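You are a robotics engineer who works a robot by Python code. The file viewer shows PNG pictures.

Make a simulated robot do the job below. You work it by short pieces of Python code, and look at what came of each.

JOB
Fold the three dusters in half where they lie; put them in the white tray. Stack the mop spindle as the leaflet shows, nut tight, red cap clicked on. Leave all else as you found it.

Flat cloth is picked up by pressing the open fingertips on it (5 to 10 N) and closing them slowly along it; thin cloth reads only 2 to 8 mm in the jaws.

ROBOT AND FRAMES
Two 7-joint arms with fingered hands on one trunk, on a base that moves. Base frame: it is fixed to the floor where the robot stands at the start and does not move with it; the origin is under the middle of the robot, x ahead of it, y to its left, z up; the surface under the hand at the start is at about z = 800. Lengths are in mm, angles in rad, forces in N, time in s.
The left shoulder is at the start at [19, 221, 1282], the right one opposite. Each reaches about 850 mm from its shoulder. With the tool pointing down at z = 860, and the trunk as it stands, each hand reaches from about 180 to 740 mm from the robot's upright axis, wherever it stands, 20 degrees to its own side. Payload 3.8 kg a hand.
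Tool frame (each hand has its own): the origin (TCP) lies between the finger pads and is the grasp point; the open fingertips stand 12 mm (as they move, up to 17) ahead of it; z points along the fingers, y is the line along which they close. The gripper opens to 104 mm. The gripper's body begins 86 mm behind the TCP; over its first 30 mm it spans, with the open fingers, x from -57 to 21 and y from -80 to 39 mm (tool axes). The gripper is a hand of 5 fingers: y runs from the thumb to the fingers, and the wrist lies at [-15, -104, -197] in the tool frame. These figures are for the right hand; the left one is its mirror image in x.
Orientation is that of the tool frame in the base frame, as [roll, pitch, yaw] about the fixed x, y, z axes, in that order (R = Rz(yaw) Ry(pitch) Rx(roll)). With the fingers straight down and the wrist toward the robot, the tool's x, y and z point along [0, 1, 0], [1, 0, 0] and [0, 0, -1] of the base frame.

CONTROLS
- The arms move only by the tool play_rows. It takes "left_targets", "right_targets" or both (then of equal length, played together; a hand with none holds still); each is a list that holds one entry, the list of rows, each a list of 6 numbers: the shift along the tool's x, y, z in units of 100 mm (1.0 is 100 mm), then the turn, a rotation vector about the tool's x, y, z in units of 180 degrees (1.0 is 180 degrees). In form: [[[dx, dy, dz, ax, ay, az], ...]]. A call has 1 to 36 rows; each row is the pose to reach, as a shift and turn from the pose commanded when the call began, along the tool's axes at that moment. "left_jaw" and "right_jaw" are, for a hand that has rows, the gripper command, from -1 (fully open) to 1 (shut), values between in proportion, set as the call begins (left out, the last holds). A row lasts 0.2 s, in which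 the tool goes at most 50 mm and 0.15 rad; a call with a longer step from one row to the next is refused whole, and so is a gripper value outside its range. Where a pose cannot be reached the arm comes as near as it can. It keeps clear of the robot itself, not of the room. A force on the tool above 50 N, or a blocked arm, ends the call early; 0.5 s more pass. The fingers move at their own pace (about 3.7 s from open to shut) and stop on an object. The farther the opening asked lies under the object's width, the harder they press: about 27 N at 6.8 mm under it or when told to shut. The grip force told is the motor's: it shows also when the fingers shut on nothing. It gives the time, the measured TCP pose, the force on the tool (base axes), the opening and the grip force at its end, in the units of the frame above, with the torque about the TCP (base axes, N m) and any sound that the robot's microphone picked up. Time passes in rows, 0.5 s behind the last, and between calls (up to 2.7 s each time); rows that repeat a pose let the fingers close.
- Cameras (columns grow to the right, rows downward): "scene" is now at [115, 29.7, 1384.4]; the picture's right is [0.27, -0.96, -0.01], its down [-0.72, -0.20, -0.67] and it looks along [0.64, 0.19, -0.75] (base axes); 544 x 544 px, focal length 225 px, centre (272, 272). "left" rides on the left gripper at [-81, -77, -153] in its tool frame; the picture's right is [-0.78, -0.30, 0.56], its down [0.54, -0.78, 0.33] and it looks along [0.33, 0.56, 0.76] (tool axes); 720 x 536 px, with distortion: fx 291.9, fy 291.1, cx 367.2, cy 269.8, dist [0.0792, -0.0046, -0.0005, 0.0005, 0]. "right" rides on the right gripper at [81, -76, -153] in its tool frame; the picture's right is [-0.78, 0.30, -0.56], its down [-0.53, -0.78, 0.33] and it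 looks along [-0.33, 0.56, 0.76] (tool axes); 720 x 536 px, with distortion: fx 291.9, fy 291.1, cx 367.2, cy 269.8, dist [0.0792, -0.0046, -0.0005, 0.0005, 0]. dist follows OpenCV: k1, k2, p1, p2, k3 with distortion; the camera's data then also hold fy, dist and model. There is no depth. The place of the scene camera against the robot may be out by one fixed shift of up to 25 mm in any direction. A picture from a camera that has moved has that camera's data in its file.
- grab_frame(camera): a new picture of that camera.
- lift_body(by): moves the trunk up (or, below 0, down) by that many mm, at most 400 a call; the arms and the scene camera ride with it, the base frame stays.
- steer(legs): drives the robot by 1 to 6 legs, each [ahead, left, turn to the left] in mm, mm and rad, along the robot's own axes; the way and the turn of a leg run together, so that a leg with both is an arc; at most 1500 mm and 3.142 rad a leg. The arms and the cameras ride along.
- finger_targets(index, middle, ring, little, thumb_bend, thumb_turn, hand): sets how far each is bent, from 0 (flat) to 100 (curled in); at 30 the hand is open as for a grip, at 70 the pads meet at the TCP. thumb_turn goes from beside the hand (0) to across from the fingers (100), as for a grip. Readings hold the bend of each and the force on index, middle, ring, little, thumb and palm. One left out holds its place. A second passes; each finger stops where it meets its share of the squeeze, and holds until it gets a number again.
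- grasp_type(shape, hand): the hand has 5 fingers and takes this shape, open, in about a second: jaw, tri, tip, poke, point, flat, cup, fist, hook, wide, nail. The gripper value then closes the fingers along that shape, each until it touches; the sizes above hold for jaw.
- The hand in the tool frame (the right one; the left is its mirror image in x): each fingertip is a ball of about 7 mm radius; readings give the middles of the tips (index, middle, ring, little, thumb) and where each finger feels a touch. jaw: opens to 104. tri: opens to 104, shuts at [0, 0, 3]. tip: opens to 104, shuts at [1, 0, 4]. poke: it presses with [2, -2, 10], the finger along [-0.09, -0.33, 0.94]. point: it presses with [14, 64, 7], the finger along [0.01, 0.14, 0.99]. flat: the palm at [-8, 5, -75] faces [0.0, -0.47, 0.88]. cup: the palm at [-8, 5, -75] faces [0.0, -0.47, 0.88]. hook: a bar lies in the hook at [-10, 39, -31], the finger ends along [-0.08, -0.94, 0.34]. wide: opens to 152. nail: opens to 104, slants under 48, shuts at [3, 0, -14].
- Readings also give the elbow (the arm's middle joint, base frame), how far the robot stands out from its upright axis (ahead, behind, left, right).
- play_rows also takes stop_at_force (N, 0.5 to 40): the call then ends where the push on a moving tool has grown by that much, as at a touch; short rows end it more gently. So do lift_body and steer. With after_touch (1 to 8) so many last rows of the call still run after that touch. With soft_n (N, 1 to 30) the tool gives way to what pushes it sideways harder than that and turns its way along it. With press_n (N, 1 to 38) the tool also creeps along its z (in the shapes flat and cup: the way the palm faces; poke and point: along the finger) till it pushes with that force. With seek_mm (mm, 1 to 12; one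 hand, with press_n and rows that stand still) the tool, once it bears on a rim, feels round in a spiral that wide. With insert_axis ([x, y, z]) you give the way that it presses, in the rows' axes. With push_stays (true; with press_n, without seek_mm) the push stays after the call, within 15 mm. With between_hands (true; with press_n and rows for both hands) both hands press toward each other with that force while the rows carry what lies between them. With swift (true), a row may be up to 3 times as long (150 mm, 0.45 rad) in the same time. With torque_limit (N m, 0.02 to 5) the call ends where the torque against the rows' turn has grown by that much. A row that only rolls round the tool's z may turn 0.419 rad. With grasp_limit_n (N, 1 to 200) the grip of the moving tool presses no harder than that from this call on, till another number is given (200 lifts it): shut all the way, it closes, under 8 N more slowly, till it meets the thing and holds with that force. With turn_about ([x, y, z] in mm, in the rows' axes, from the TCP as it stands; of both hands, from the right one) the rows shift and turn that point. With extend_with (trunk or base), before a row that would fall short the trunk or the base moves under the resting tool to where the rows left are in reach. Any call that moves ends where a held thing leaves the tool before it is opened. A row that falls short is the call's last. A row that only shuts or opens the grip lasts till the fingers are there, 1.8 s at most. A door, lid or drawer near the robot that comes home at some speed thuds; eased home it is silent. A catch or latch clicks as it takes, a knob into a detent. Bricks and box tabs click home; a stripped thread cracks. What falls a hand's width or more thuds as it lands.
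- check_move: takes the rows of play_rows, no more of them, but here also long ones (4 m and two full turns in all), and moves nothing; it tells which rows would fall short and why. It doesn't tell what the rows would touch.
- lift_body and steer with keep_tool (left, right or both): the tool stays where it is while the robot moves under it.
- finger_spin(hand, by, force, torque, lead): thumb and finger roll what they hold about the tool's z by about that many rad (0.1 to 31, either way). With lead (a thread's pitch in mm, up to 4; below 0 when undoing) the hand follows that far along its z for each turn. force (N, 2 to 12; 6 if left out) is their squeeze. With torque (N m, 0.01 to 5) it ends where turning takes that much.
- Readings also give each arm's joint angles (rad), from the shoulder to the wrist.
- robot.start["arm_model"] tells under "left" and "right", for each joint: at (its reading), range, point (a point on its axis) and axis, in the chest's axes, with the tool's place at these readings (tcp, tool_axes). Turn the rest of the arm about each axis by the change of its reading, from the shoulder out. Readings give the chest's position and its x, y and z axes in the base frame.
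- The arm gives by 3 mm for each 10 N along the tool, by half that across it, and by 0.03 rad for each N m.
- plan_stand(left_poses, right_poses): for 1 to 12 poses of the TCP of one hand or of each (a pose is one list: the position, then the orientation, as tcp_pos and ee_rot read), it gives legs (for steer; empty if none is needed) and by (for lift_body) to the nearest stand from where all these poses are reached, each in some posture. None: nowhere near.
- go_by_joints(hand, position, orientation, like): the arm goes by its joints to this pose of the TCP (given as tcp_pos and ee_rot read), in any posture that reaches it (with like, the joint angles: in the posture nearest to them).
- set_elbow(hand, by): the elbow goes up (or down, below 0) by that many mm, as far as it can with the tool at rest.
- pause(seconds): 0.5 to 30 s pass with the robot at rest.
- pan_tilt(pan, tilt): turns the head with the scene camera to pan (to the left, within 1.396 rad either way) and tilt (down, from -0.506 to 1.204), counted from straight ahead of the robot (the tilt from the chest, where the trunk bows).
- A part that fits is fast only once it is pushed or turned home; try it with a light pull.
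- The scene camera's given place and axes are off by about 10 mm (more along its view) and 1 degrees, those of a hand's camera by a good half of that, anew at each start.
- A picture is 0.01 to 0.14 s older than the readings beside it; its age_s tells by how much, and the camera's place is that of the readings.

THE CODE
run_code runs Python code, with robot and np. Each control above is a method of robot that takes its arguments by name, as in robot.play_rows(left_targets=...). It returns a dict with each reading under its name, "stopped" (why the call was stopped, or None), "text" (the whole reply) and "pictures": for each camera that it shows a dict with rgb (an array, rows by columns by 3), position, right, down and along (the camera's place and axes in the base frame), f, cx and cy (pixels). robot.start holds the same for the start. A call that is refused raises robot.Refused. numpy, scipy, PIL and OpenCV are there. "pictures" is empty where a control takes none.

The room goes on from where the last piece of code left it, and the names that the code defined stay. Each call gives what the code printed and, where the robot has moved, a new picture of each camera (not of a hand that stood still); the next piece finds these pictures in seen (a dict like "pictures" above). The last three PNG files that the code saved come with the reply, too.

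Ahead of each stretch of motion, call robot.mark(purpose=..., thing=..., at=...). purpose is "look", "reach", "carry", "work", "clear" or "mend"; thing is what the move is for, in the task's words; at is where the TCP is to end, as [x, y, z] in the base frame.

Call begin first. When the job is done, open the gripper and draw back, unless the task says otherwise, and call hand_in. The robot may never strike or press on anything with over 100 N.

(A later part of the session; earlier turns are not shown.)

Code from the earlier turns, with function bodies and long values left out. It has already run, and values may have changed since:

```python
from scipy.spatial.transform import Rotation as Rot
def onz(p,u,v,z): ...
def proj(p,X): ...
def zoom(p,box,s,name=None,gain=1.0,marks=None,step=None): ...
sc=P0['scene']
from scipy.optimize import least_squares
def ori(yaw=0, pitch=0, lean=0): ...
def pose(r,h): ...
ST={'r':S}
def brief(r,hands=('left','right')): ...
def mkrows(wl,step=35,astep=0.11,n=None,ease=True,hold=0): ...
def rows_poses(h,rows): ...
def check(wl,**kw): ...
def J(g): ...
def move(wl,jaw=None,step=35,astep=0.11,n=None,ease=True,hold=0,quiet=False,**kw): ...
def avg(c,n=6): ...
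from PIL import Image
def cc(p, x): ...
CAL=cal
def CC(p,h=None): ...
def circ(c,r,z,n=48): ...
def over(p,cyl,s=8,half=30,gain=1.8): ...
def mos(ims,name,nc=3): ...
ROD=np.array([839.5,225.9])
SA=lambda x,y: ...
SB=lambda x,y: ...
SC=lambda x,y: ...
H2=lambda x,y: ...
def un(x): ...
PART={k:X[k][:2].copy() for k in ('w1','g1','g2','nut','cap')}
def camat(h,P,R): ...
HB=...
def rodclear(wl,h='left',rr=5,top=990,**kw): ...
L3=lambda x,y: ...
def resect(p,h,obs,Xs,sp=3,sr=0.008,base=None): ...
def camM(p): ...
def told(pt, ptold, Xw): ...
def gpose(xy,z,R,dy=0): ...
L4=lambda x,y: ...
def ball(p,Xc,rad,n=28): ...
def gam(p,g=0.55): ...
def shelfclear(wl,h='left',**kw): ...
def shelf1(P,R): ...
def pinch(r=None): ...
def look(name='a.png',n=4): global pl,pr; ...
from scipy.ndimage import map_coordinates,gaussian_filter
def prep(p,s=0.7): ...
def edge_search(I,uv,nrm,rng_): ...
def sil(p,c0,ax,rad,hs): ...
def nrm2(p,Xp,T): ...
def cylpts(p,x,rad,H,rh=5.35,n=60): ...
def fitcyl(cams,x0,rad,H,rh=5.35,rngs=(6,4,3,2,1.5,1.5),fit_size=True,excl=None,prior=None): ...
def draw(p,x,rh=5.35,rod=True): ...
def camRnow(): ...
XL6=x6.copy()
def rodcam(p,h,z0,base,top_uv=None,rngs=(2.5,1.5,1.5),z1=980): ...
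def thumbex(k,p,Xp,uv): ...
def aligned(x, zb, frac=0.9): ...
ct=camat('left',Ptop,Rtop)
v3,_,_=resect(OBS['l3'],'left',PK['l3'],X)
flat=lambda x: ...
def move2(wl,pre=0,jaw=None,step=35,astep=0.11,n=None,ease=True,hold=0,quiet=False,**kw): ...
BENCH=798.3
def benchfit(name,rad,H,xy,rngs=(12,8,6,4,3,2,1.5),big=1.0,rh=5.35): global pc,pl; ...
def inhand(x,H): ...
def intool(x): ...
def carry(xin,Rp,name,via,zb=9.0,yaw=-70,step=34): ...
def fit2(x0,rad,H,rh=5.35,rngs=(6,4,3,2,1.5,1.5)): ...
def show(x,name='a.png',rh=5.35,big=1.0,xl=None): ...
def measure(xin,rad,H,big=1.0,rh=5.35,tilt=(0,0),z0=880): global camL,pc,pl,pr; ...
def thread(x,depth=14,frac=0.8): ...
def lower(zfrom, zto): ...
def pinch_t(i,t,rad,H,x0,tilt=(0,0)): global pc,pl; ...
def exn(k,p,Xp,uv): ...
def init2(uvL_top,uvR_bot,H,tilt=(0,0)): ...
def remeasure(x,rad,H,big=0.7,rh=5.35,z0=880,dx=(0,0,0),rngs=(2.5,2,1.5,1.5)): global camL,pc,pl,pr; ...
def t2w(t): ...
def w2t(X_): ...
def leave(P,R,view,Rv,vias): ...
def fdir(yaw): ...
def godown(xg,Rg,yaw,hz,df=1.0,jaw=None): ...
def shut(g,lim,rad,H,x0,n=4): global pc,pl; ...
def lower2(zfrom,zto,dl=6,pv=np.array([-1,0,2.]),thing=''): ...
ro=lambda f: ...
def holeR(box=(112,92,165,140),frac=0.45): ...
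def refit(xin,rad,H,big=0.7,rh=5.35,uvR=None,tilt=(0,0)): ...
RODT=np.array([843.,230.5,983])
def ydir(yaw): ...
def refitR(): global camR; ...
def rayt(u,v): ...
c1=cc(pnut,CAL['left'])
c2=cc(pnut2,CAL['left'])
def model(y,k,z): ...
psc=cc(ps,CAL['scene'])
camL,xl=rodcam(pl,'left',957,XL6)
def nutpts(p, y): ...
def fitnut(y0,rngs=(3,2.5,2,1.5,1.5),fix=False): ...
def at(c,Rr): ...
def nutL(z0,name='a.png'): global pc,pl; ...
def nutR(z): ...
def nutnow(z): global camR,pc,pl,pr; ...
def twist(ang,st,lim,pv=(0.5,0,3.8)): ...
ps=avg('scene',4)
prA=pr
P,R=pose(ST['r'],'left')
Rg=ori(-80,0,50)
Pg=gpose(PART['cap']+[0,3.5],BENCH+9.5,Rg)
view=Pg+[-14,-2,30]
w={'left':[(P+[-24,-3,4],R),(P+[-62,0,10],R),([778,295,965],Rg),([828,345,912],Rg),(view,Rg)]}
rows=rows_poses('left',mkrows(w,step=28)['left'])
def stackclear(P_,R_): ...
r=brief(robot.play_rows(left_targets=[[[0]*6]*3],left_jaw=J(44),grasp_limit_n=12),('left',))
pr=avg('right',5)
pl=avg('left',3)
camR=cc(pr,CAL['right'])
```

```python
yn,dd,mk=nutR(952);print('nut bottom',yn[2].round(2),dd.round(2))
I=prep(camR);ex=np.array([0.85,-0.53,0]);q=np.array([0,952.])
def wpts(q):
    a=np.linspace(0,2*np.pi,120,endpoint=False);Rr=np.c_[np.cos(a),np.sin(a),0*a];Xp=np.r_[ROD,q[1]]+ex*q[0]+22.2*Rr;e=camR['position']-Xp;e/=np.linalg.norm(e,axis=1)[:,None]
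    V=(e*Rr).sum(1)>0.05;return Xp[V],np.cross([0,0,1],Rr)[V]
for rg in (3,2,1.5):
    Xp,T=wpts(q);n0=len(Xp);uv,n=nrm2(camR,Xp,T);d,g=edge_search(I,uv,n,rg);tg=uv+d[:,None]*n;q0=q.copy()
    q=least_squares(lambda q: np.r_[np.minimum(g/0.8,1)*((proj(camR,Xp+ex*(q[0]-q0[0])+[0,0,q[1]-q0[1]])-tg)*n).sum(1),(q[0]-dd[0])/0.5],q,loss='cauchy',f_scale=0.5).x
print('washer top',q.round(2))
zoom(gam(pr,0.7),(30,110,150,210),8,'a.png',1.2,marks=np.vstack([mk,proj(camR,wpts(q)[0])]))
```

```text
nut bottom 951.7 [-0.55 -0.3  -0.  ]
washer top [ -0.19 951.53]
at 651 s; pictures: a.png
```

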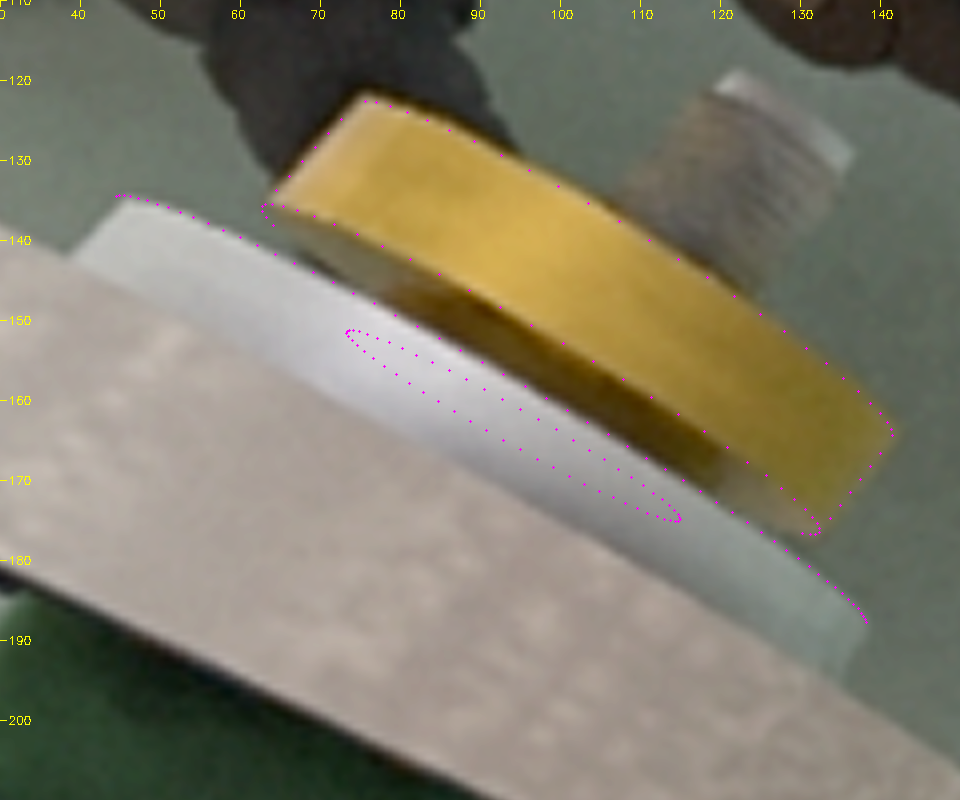

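```python
P,R=pose(ST['r'],'left');view=Pg+[-12,2,30]
w={'left':[(P+[-26,-3,3],R),(P+[-64,0,8],R),([778,297,965],Rg),([828,352,912],Rg),(view,Rg)]}
robot.mark(purpose="reach",thing="red cap",at=[float(v) for v in Pg])
r=move(w,step=30,jaw=34);print(r['left_fingertips'])
pl=avg('left',5);pc=cc(pl,CAL['left']);m=proj(pc,np.r_[PART['cap']+[0,3.5],806])[0]
zoom(gam(pl,0.6),(m[0]-35,m[1]-35,m[0]+35,m[1]+35),12,'a.png',1.3)
```

```text
t 655.0 stopped: None | base [212.4, 294.5, -0.203] chest [216.6, 296.6, 1172.0]
  left [897.5, 345.0, 837.9] [-3.114, -0.867, 0.161] F [-0.3, 0.4, -0.9] T [-0.07, -0.12, -0.05] gap 30.2 grip 0.1 ff [0.0, 0.1, 0.0, 0.0, 0.1, 0.0] el [552.1, 649.2, 1122.1]
  * left joints allow a turn about the tool's z of : [0.349, -3.84]
  * stops so far : 1
[[-0.4, 23.5, 4.4], [7.8, -4.0, -46.2], [25.4, -7.1, -54.6], [36.8, -8.0, -61.6], [0.7, -23.9, 2.5]]
at 655 s; pictures: scene, left, a.png
```

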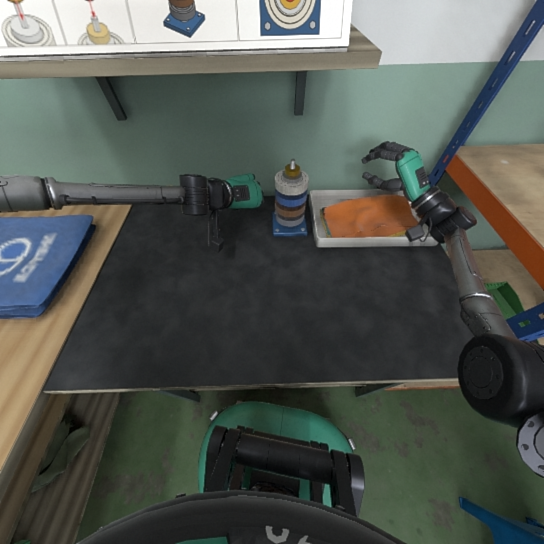

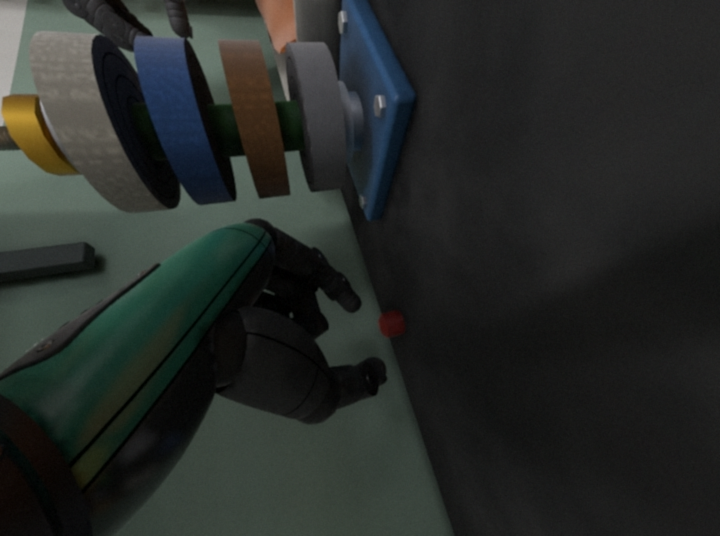

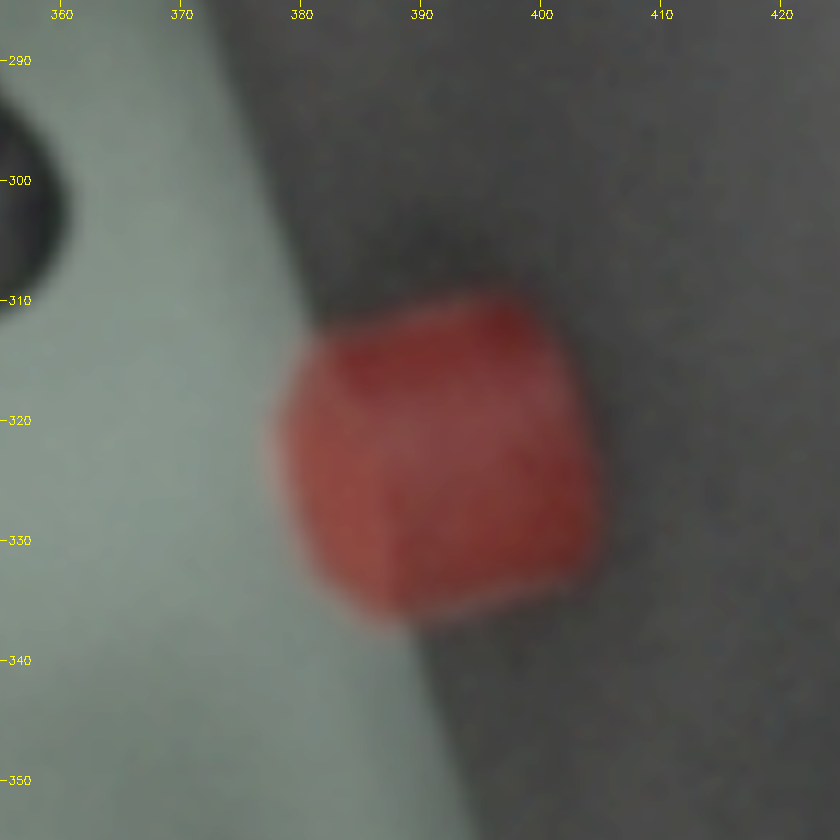

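```python
def redc(p,near):
    m=proj(p,near)[0];a=p['rgb'].astype(float);red=(a[...,0]-np.maximum(a[...,1],a[...,2]))/(a.sum(2)+20)
    x0,y0=int(m[0])-30,int(m[1])-30
    if x0<0 or y0<0 or x0>660 or y0>476: return None
    s=gaussian_filter(red,0.5)[y0:y0+60,x0:x0+60];a_=(a[...,0]-np.maximum(a[...,1],a[...,2]))[y0:y0+60,x0:x0+60];k=(s>0.5*np.percentile(s,99))&(a[y0:y0+60,x0:x0+60,1]<0.6*a[y0:y0+60,x0:x0+60,0])
    from scipy.ndimage import label
    L,n=label(k);j=np.bincount(L.ravel())[1:].argmax()+1;v,u=np.nonzero(L==j);return u.mean()+x0,v.mean()+y0,len(u)
near=np.array([922.5,338,805]);obs={}
for nm,p in (('now',pc),('pnut',c1),('pnut2',c2),('camL',camL),('ct',ct),('v3',v3),('psc',psc)):
    q=redc(p,near)
    if q: obs[nm]=(p,q[0],q[1]);print(nm,np.round(q,1),onz(p,q[0],q[1],804.5).round(1),onz(p,q[0],q[1],806).round(1))
x=fitcyl([pc],np.r_[922.5,338,797.5,0,0],8.8,13,0,rngs=(4,3,2,1.5),fit_size=True,prior=lambda x:np.r_[x[3:5]/0.01,(x[2]-797.6)/0.05]);print(x.round(2))
zoom(gam(pl,0.6),(m[0]-25,m[1]-25,m[0]+25,m[1]+25),14,'a.png',1.3,marks=draw(pc,x,0,rod=False))
print(np.round([onz(pc,u,v,797.6) for u,v in ((375,292),(385,325),(393,352))],1))
```

```text
now [391.9 323.1 535. ] [926.8 339.4 804.5] [922.  340.5 806. ]
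pnut [376.1 208.5 383. ] [927.1 339.6 804.5] [922.4 340.1 806. ]
pnut2 [325.5 191.8 477. ] [934.4 337.3 804.5] [924.5 339.3 806. ]
camL [574.6 407.4 578. ] [924.5 335.3 804.5] [922.8 334.6 806. ]
ct [ 582.6  404.5 1486. ] [925.7 325.7 804.5] [923.9 325.2 806. ]
v3 [421.1 368.7 366. ] [926.  334.8 804.5] [921.3 335.4 806. ]
psc [249.3 202.3  57. ] [927.8 335.5 804.5] [925.9 335.3 806. ]
[929.21 338.59 797.6   -0.05  -0.     8.89  13.34]
[[965.7 297.9 797.6]
 [970.8 329.1 797.6]
 [975.2 352.9 797.6]]
at 655 s; pictures: a.png
```

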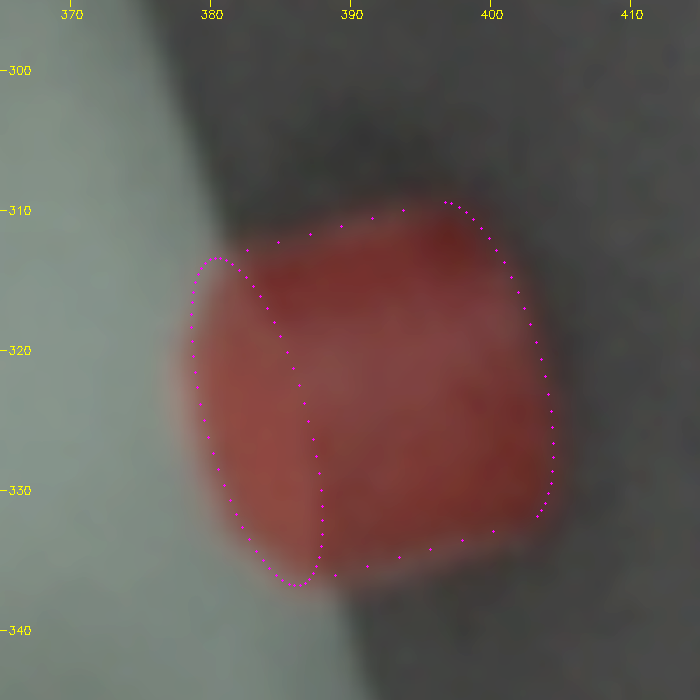

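```python
Pg=gpose(np.array([925.5,339.5])+0.7*ydir(-80),799.4+8.4,Rg);print(Pg)
r=move({'left':[(Pg+[-8,1,17],Rg),(Pg+[0,0,5],Rg)]},n=4,quiet=True);print(r['left_tcp_pos'],r['left_ee_rot'])
r=move({'left':[(Pg,Rg)]},n=2,ease=False,stop_at_force=2)
pl=avg('left',5);pc=cc(pl,CAL['left']);P,R=pose(r,'left')
x=fitcyl([pc],np.r_[925.5,339.5,798,0,0],8.75,13.2,0,rngs=(4,3,2,1.5),fit_size=False,prior=lambda x:x[3:5]/0.01);print(x.round(2));inhand(x,13.2)
zoom(gam(pl,0.55),(325,290,405,380),9,'a.png',1.3,marks=draw(pc,x,0,rod=False))
```

```text
[923.36 338.41 809.73]
[923.1, 339.1, 813.8] [-3.141, -0.871, 0.18]
t 657.8 stopped: stopped in row 2 (left hand): the force on the tool changed by as much as was asked; the commanded pose now lies on the row's line, as far along as the tool got | base [212.4, 294.5, -0.203] chest [216.7, 296.5, 1171.9]
  left [923.6, 338.2, 810.9] [3.141, -0.871, 0.171] F [-0.2, 0.1, -0.4] T [-0.05, -0.11, -0.03] gap 34.6 grip 0.0 ff [0.1, 0.0, 0.0, 0.0, 0.4, 0.0] el [558.9, 624.2, 1100.2]
  * left_touch : [None, None, None, None, [-4.0, -29.1, 12.2]]
  * left joints allow a turn about the tool's z of : [0.349, -3.491]
  * stops so far : 1
  * stopped in row 2 (left hand) : the force on the tool changed by as much as was asked; the commanded pose now lies on the row's line, as far along as the tool got
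[925.27 339.   799.28   0.    -0.     8.75  13.2 ]
part centre (f,y,up) from TCP [ 1.8 -0.5 -5. ] tilt f,y [0. 0.]
  touch 4 [  6.8 -29.1 -10.9] tip [  2.8 -25.4  -1.8]
at 658 s; pictures: scene, left, a.png
```

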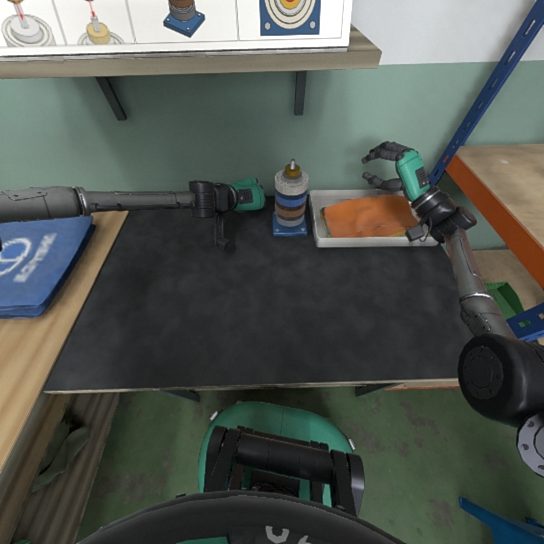

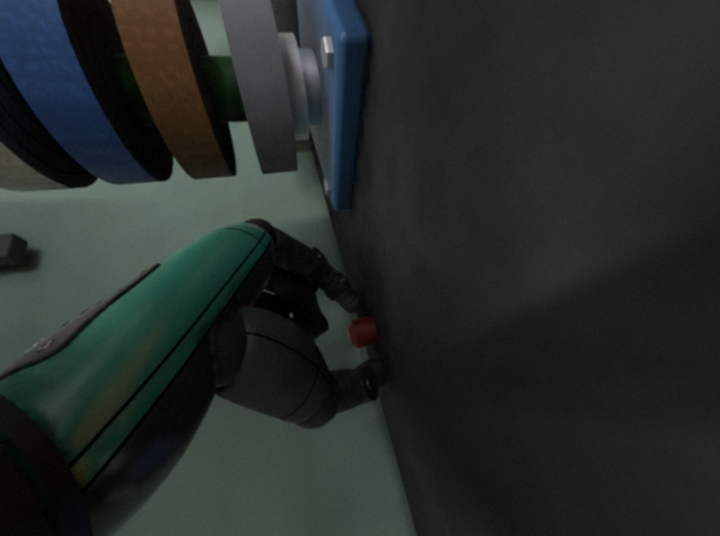

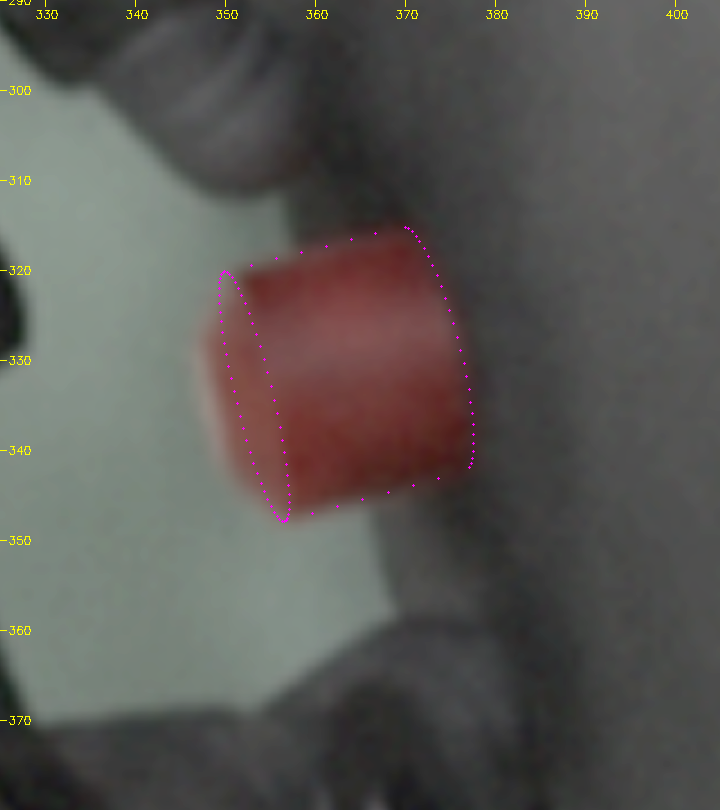

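```python
r=brief(robot.play_rows(left_targets=[[[0]*6]*4],left_jaw=J(8),grasp_limit_n=13),('left',));print(r['left_fingertips'],r['left_bend'])
pl=avg('left',5);pc=cc(pl,CAL['left']);P,R=pose(r,'left')
x=fitcyl([pc],np.r_[x[:3],0,0],8.75,12.6,0,rngs=(2.5,2,1.5),fit_size=False,prior=lambda y:np.r_[y[3:5]/0.02,(y[0]-925.3)/1.0],excl=thumbex);print(x.round(2));inhand(x,12.6)
zoom(gam(pl,0.55),(325,290,405,380),9,'a.png',1.3,marks=draw(pc,x,0,rod=False))
```

```text
t 660.2 stopped: None | base [212.4, 294.5, -0.203] chest [216.8, 296.5, 1171.9]
  left [922.9, 337.7, 810.9] [3.141, -0.871, 0.171] F [-0.4, 0.7, -1.0] T [-0.1, -0.13, -0.06] gap 16.2 grip 6.0 ff [4.5, 0.0, 0.0, 0.0, 4.4, 0.1] el [559.0, 625.0, 1099.8]
  * left_mean force : [-0.41, 0.44, -0.42]
  * left_touch : [[-0.5, 7.1, 3.0], None, None, None, [0.2, -10.9, 1.0]]
  * right_mean force : [-1.59, 0.33, 2.01]
  * left joints allow a turn about the tool's z of : [0.349, -3.491]
  * stops so far : 1
[[-0.9, 12.0, 3.4], [7.6, -3.1, -58.8], [25.1, -4.8, -64.4], [36.8, -4.8, -69.9], [0.8, -15.2, 2.4]] [66.0, 100.0, 100.0, 100.0, 63.0, 100.0]
[918.72 342.19 801.1   -0.    -0.01   8.75  12.6 ]
part centre (f,y,up) from TCP [-3.4 -5.1 -3.5] tilt f,y [-0.    0.01]
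  touch 0 [ 2.   7.1 -2.3] tip [ 2.  12.  -2.9]
  touch 4 [  0.9 -10.9  -0.5] tip [  2.4 -15.2  -0.9]
at 660 s; pictures: scene, left, a.png
```

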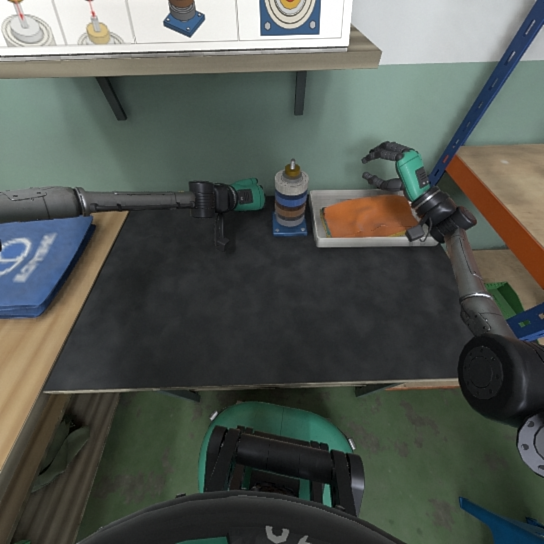

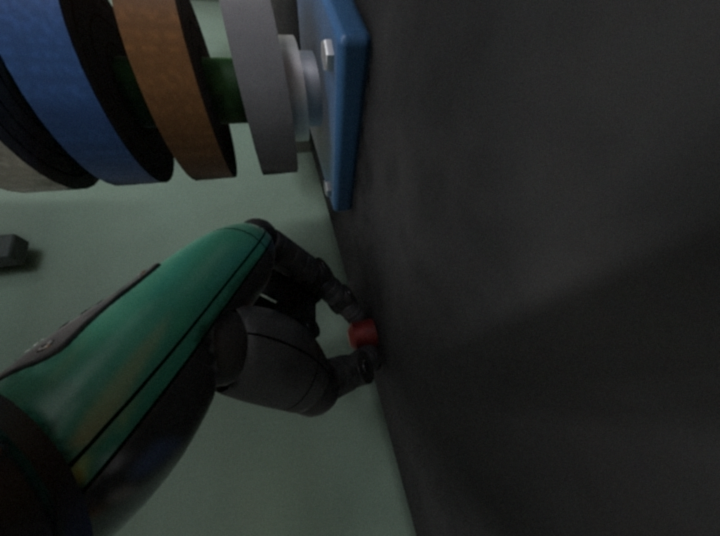

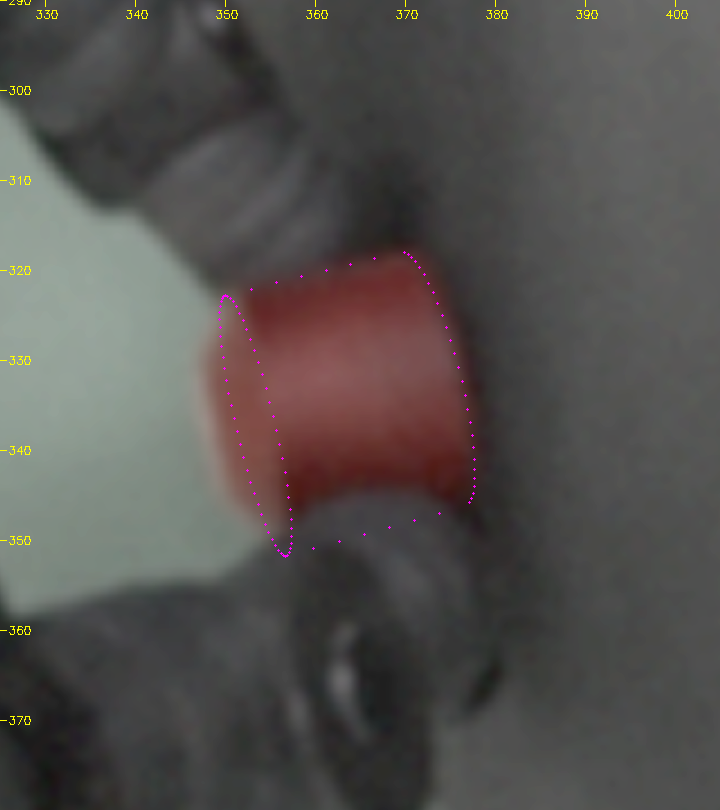

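```python
P,R=pose(ST['r'],'left');xb=R.T@np.r_[1.2*fdir(-80)-1.9*ydir(-80),-11.6]
ro=lambda f: Rot.from_euler('z',10*f,degrees=True).as_matrix()@R;Rt=ro(1);Pt=RODT+[0,0,7]-Rt@xb
w={'left':[(P+[-6,3,26],R),([868,348,895],ro(0.2)),([808,312,972],ro(0.6)),(Pt+[-26,24,3],Rt),(Pt,Rt)]}
rows=rows_poses('left',mkrows(w,step=30)['left']);print([round(stackclear(*q)) for q in rows]);print([round(shelf1(*q)) for q in rows]);check(w,step=30)
assert min(stackclear(*q) for q in rows)>8 and min(shelf1(*q) for q in rows)>7
robot.mark(purpose="carry",thing="red cap",at=[float(v) for v in Pt])
r=move(w,step=30,jaw=0,grasp_limit_n=13);print(r['left_fingertips'])
pl=avg('left',5);pr=avg('right',5);pc=cc(pl,CAL['left']);look(n=5)
```

```text
[23, 21, 19, 18, 20, 21, 19, 19, 15, 18, 30, 38, 38, 38, 35]
[138, 122, 106, 91, 78, 68, 63, 63, 59, 50, 39, 30, 27, 20, 12]
15 rows; every row is in reach
left fingertips at the last pose, as now bent (base frame): [[849.0, 218.0, 998.0], [804.0, 218.0, 1046.0], [809.0, 222.0, 1063.0], [813.0, 224.0, 1075.0], [839.0, 244.0, 1000.0]]
  left maxerr 0.0 q [ 1.82  0.59 -1.79  1.78  0.62 -0.94  0.27] elbow [ 580.  590. 1193.] post 481
t 663.8 stopped: None | base [212.4, 294.5, -0.203] chest [216.8, 296.3, 1171.5]
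  left [842.6, 228.6, 1001.8] [-3.141, -0.876, 0.342] F [-0.7, 0.7, -1.1] T [-0.08, -0.19, -0.08] gap 16.1 grip 6.0 ff [4.6, 0.1, 0.0, 0.0, 4.4, 0.0] el [580.0, 591.0, 1192.0]
  * left_touch : [[0.0, 6.9, 2.5], None, None, None, [-0.2, -11.3, 1.0]]
  * left joints allow a turn about the tool's z of : [2.967, -2.793]
  * stops so far : 1
[[-0.9, 12.0, 3.4], [7.6, -3.1, -58.8], [25.2, -3.5, -64.7], [36.8, -4.8, -69.9], [0.8, -15.2, 2.4]]
at 664 s; pictures: scene, left, a.png
```

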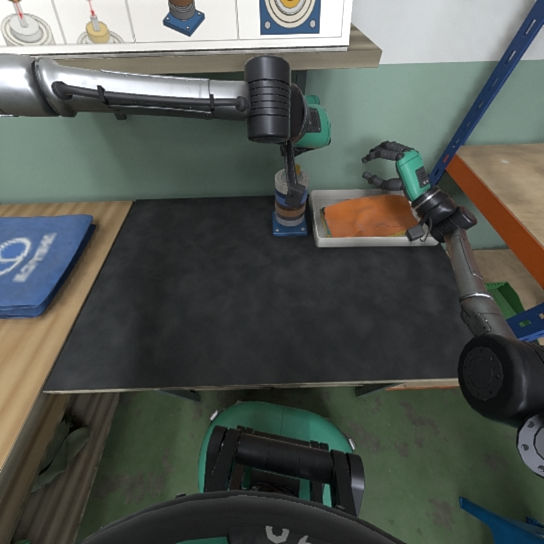

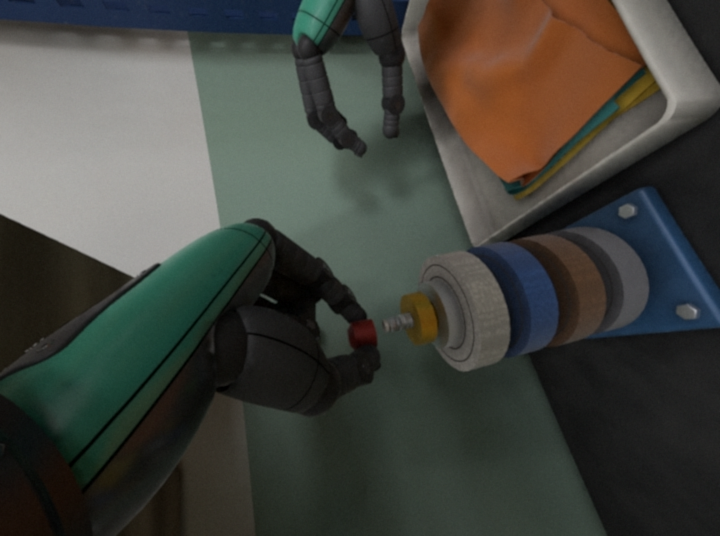

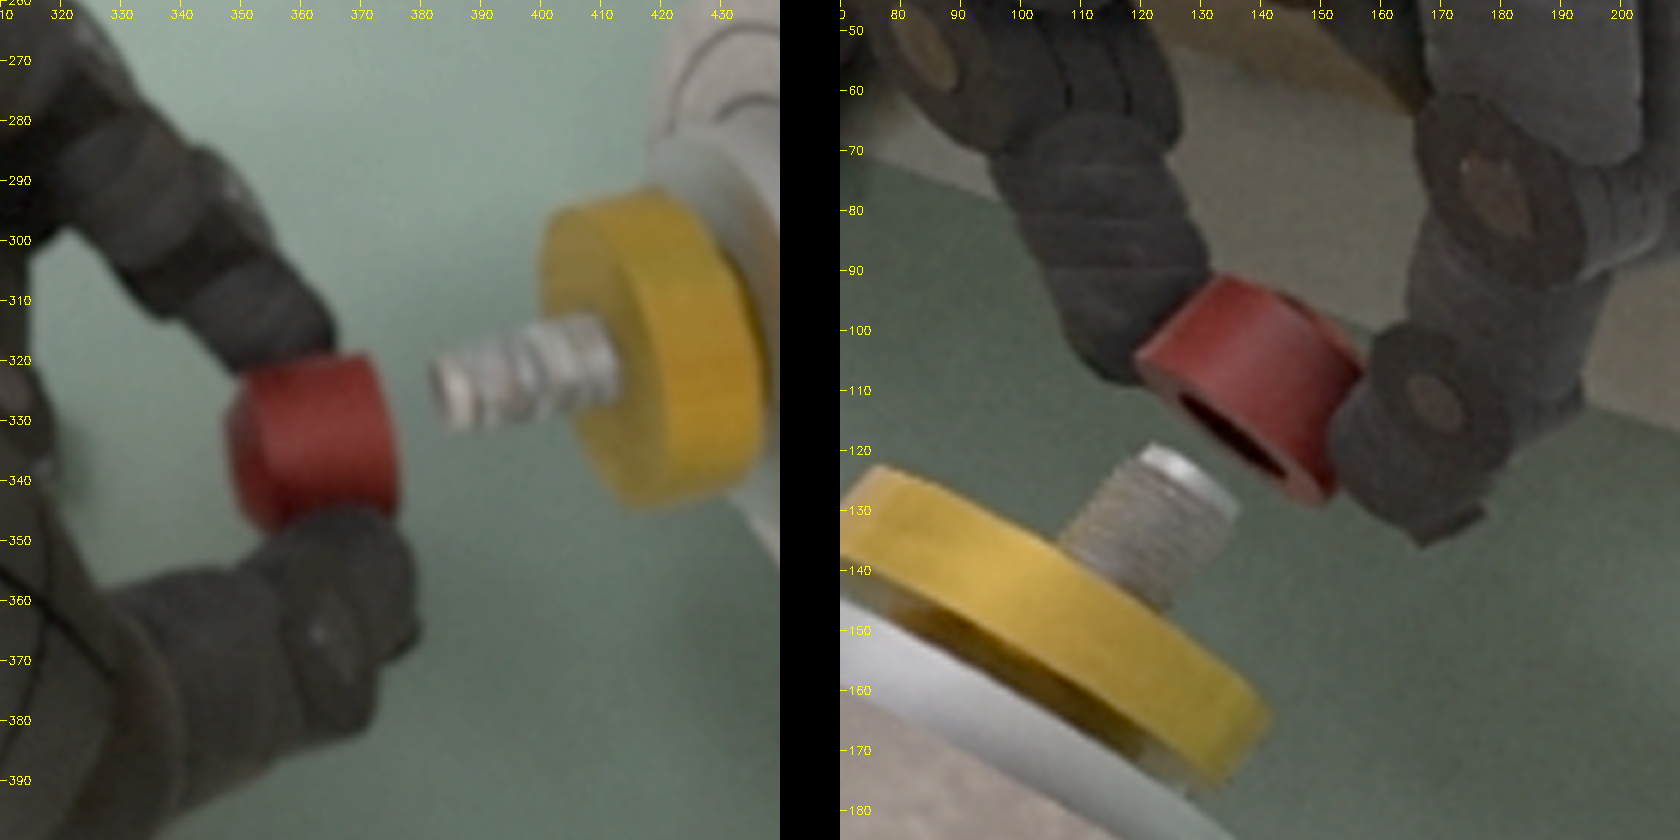

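```python
def camfix(p,h,base,rngs=(5,4,3,2,1.5),ztop=983):
    I=prep(p);q=np.zeros(2);cam=lambda q: cc(p,CAL[h]+base+np.r_[0,0,0,q,0])
    def pts(c):
        A,Ta,Va=cylpts(c,np.r_[ROD,956.5,0,0],16.75,10,0);s_,t_=sil(c,np.r_[ROD,0.],np.array([0,0,1.]),4.85,np.arange(972,ztop,1.0))
        return np.vstack([A,s_]),np.vstack([Ta,t_]),np.r_[Va*0.6,np.ones(len(s_))*1.5]
    for rg in rngs:
        Xp,T,V=pts(cam(q));uv,n=nrm2(cam(q),Xp,T);d,g=edge_search(I,uv,n,rg);tg=uv+d[:,None]*n;w_=np.minimum(g/0.8,1)*V
        q=least_squares(lambda q: w_*((proj(cam(q),Xp)-tg)*n).sum(1),q,loss='cauchy',f_scale=0.4*rg,x_scale=0.01).x
    Xp,T,V=pts(cam(q));return cam(q),q,proj(cam(q),Xp[V>0])
camL,qL,mL=camfix(pl,'left',XL6);camR,qR,mR=camfix(pr,'right',np.zeros(6));print(qL*291,qR*291)
y=least_squares(lambda y: np.r_[proj(camL,y+[0,0,6])[0]-[363.5,333.3],proj(camR,y)[0]-[135.6,117.6]],np.r_[ROD,992.]).x;print(y)
def fitcap(y,t=(0,0),rngs=(3,2.5,2,1.5,1.5)):
    x,xl=fit2(np.r_[y,t],8.9,11.7,5.1,rngs=rngs);print('cap',x.round(3),xl[2:5].round(3),'offset',(x[:2]-ROD).round(2))
    m=proj(camR,x[:3])[0]
    mos([zoom(gam(camL,0.6),(335,290,435,380),8.5,None,1.3,marks=np.vstack([draw(camL,xl,0,rod=False),mL])),zoom(gam(camR,0.7),(70,85,170,175),8.5,None,1.2,marks=np.vstack([draw(camR,x,5.1,rod=False),mR]))],'a.png',2);return x
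xc=fitcap(y)
```

```text
[-1.78  1.53] [-0.41  0.11]
[840.75 227.25 992.09]
cap [840.76 227.66 992.25  -0.02  -0.1    8.83  13.14] [993.02  -0.05  -0.01] offset [1.26 1.76]
at 664 s; pictures: a.png
```

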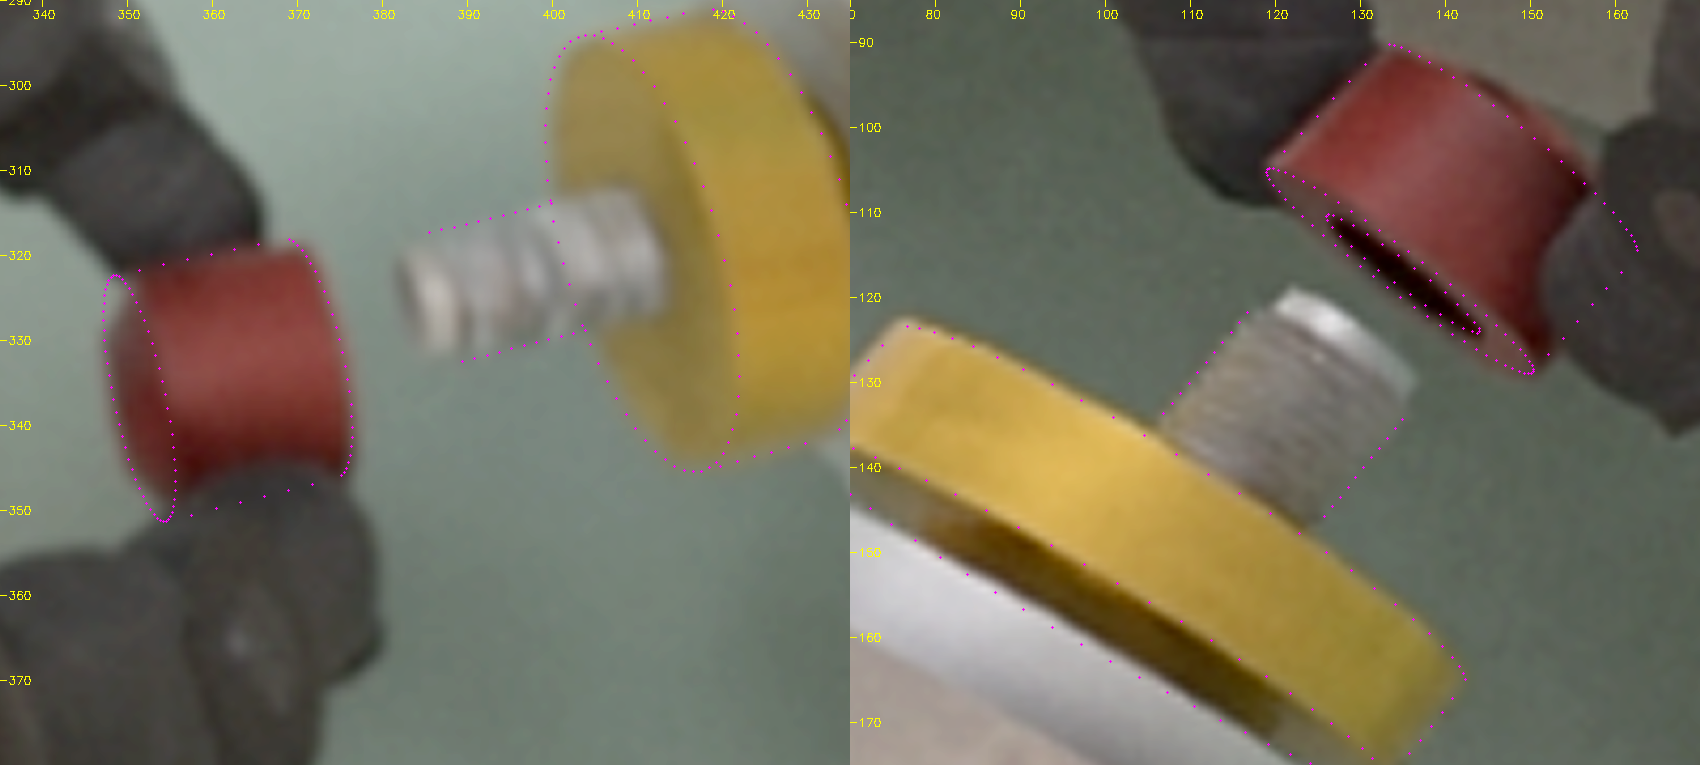

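```python
xc2=xc.copy();xc2[3:5]=[-0.025,-0.08]
Pa,Ra=aligned(xc2,989.0,0.85);print(shelf1(Pa,Ra))
r=move({'left':[(Pa,Ra)]},n=2,quiet=True);P,R=pose(r,'left');print('aim',Pa.round(1),'got',P,r['left_wrist_force'])
pl=avg('left',5);pr=avg('right',5);pc=cc(pl,CAL['left'])
camL,qL,mL=camfix(pl,'left',XL6);camR,qR,mR=camfix(pr,'right',np.zeros(6));xc=fitcap(np.r_[ROD,989.],(0,0),(2,2,1.5,1.5))
```

```text
13.544818334920393
aim [841.6 227.5 998.7] got [841.8 227.4 998.5] [-0.6, 0.3, -1.0]
cap [839.89 226.01 989.17   0.03   0.02   8.95  11.67] [988.74   0.13   0.02] offset [0.39 0.11]
at 665 s; pictures: scene, left, a.png
```

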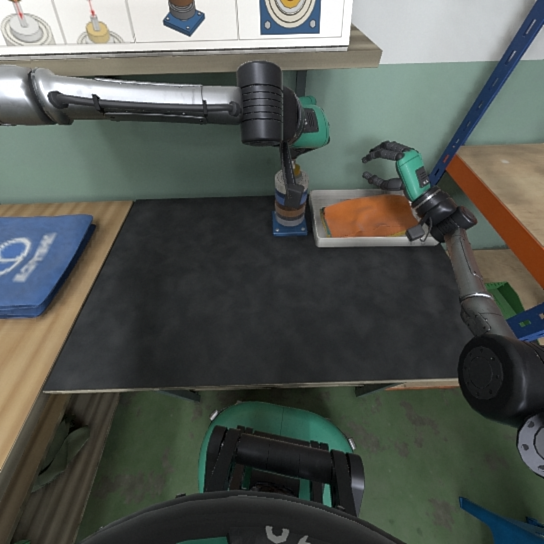

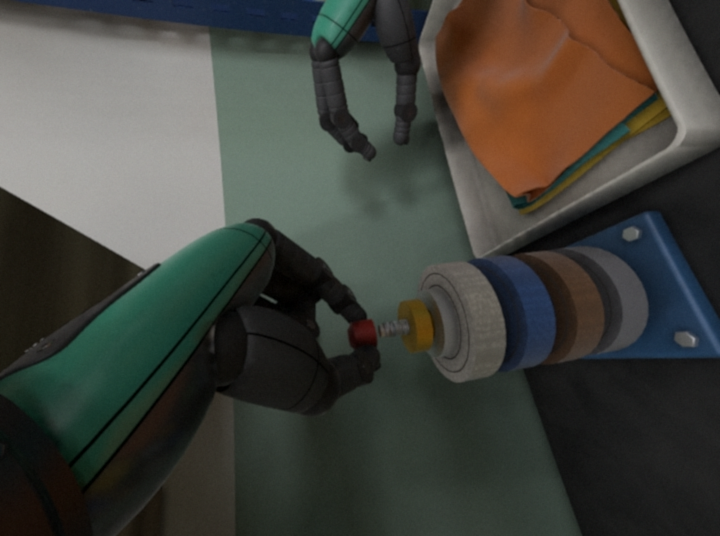

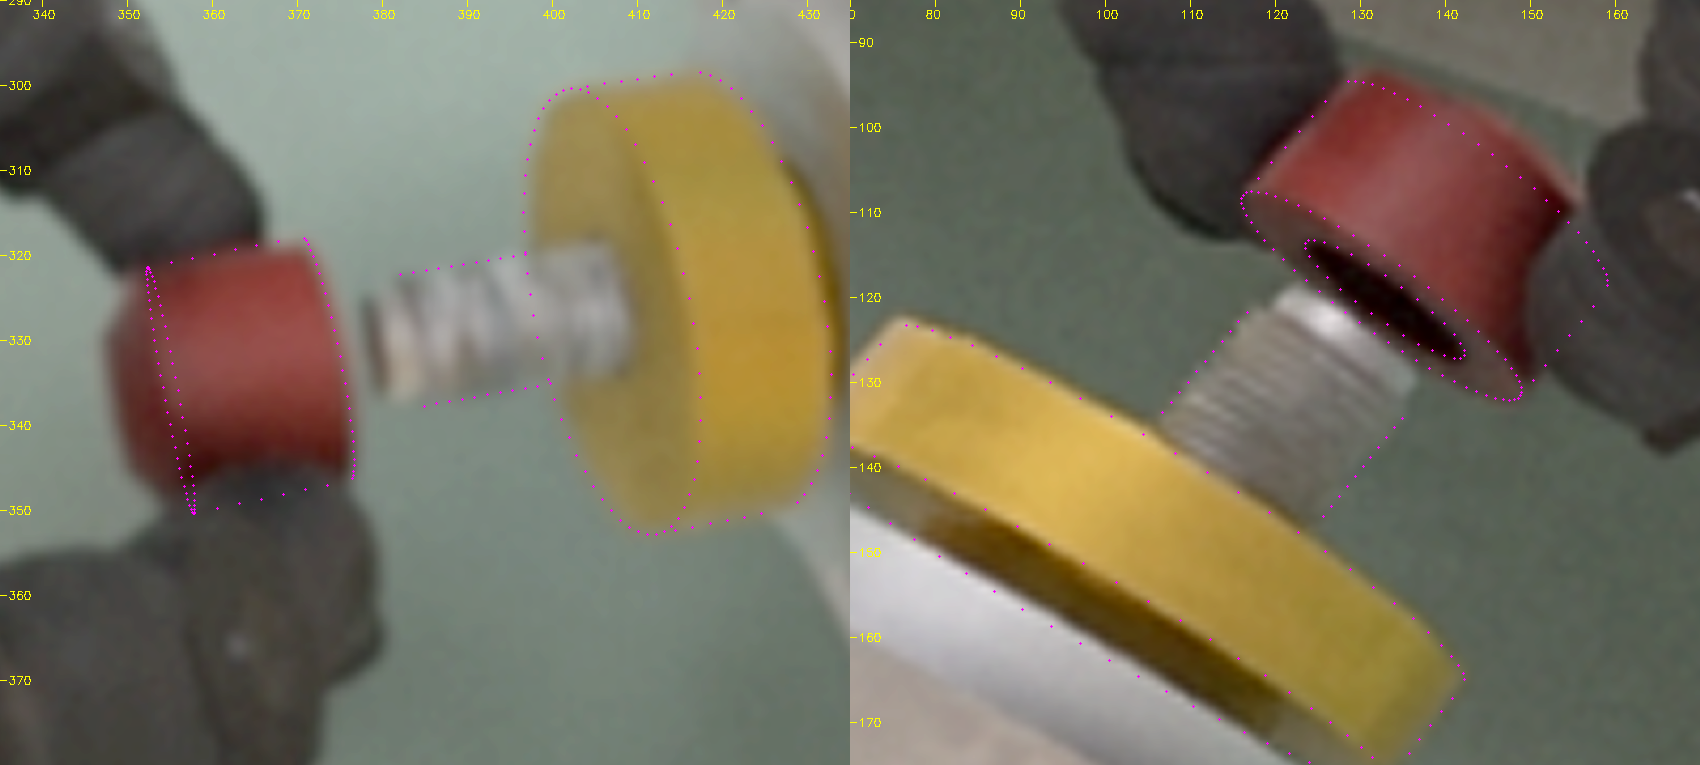

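```python
P,R=pose(ST['r'],'left');Pc0=P.copy()
r=move({'left':[(P+[-0.3,-0.1,-2],R),(P+[-0.3,-0.1,-15],R)]},n=6,ease=False,stop_at_force=3);print('bottom',989.2+pose(r,'left')[0][2]-P[2],r['left_fingertips'])
def lookcap(name='a.png'):
    global pl,pr,pc
    pl=avg('left',4);pr=avg('right',4);pc=cc(pl,CAL['left'])
    mos([zoom(gam(pl,0.6),(325,285,425,375),8.5,None,1.3),zoom(gam(pr,0.7),(70,85,170,175),8.5,None,1.2)],name,2)
lookcap()
```

```text
t 666.6 stopped: stopped in row 6 (left hand): the force on the tool changed by as much as was asked; the commanded pose now lies on the row's line, as far along as the tool got | base [212.4, 294.5, -0.203] chest [216.6, 296.4, 1171.5]
  left [840.9, 227.5, 986.0] [3.05, -0.832, 0.415] F [-0.6, 1.3, 1.5] T [-0.07, -0.1, -0.08] gap 14.8 grip 9.5 ff [8.1, 0.0, 0.0, 0.0, 8.2, 0.0] el [578.0, 597.0, 1177.0]
  * left_touch : [[-0.1, 7.3, 4.2], None, None, None, [-0.5, -9.2, 0.9]]
  * left joints allow a turn about the tool's z of : [3.142, -2.967]
  * stops so far : 1
  * stopped in row 6 (left hand) : the force on the tool changed by as much as was asked; the commanded pose now lies on the row's line, as far along as the tool got
bottom 976.7 [[-0.9, 12.0, 3.4], [7.6, -3.1, -58.8], [25.2, -3.5, -64.7], [36.8, -4.8, -69.9], [-1.0, -15.3, 1.7]]
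at 667 s; pictures: scene, left, a.png
```

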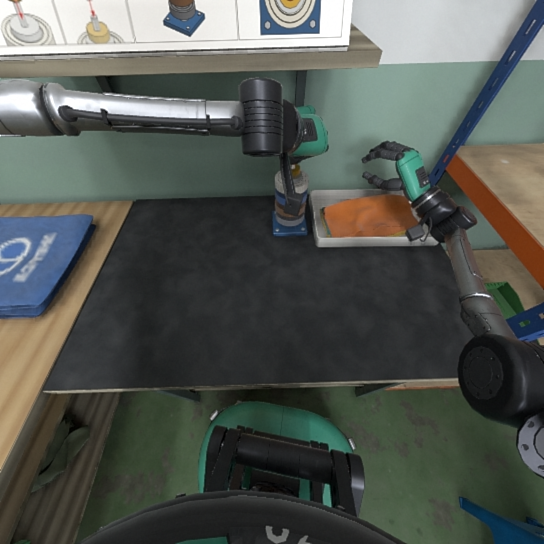

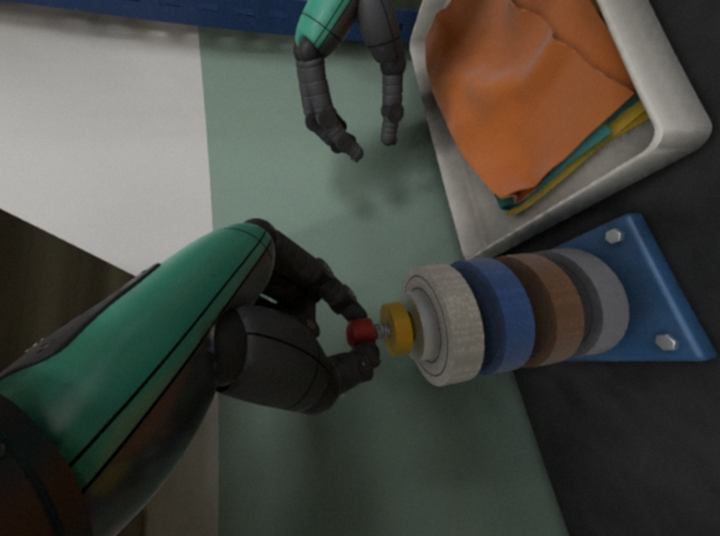

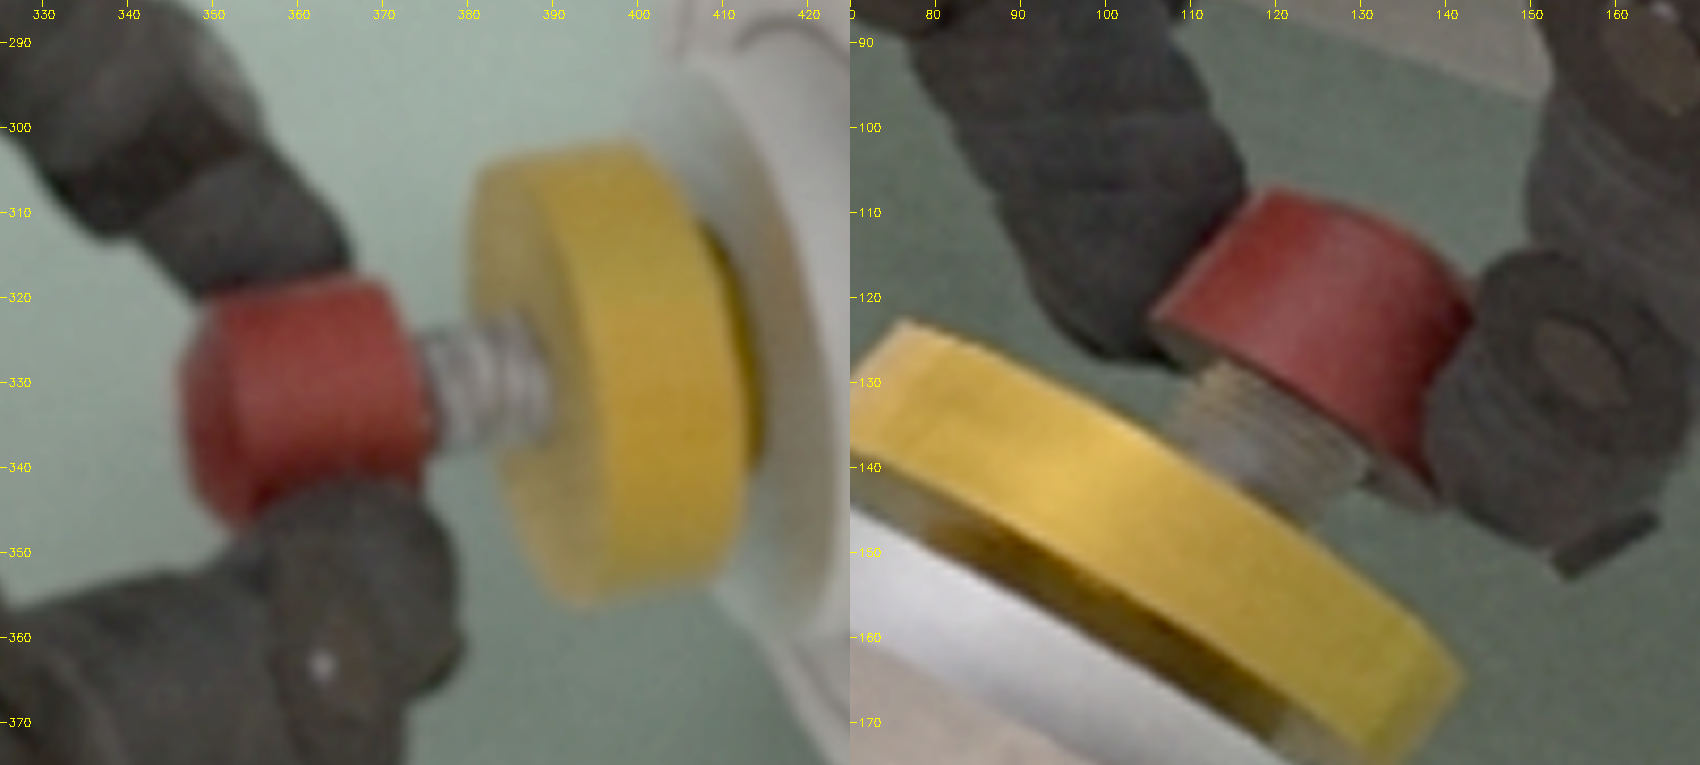

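```python
P,R=pose(ST['r'],'left');robot.mark(purpose="work",thing="red cap",at=[float(v) for v in P+[0,0,-3]])
dn=R.T@np.array([0,0,-1.])
rows=[[0]*6]*3+[list(dn*d_/100)+[0,0,0] for d_ in (1.5,3,4.5,6,7.5,9)]
r=brief(robot.play_rows(left_targets=[rows],left_jaw=1,grasp_limit_n=26,stop_at_force=22),('left',));print(r['left_fingertips']);lookcap()
```

```text
t 668.9 stopped: None | base [212.4, 294.5, -0.203] chest [215.4, 296.7, 1171.3]
  left [840.3, 227.0, 982.7] [3.042, -0.839, 0.419] F [-2.3, 2.5, 9.0] T [-0.06, -0.15, -0.03] gap 10.7 grip 26.1 ff [23.1, 0.0, 0.0, 0.0, 26.3, 0.0] el [577.8, 596.9, 1174.0]
  * left_touch : [[0.3, 8.6, 3.8], None, None, None, [1.4, -9.1, 1.0]]
  * left joints allow a turn about the tool's z of : [3.142, -2.967]
  * stops so far : 1
[[-0.3, 10.8, 3.3], [7.3, -2.3, -58.5], [25.4, -3.8, -65.3], [36.6, -5.7, -70.5], [1.5, -12.5, 0.7]]
at 669 s; pictures: scene, left, a.png
```

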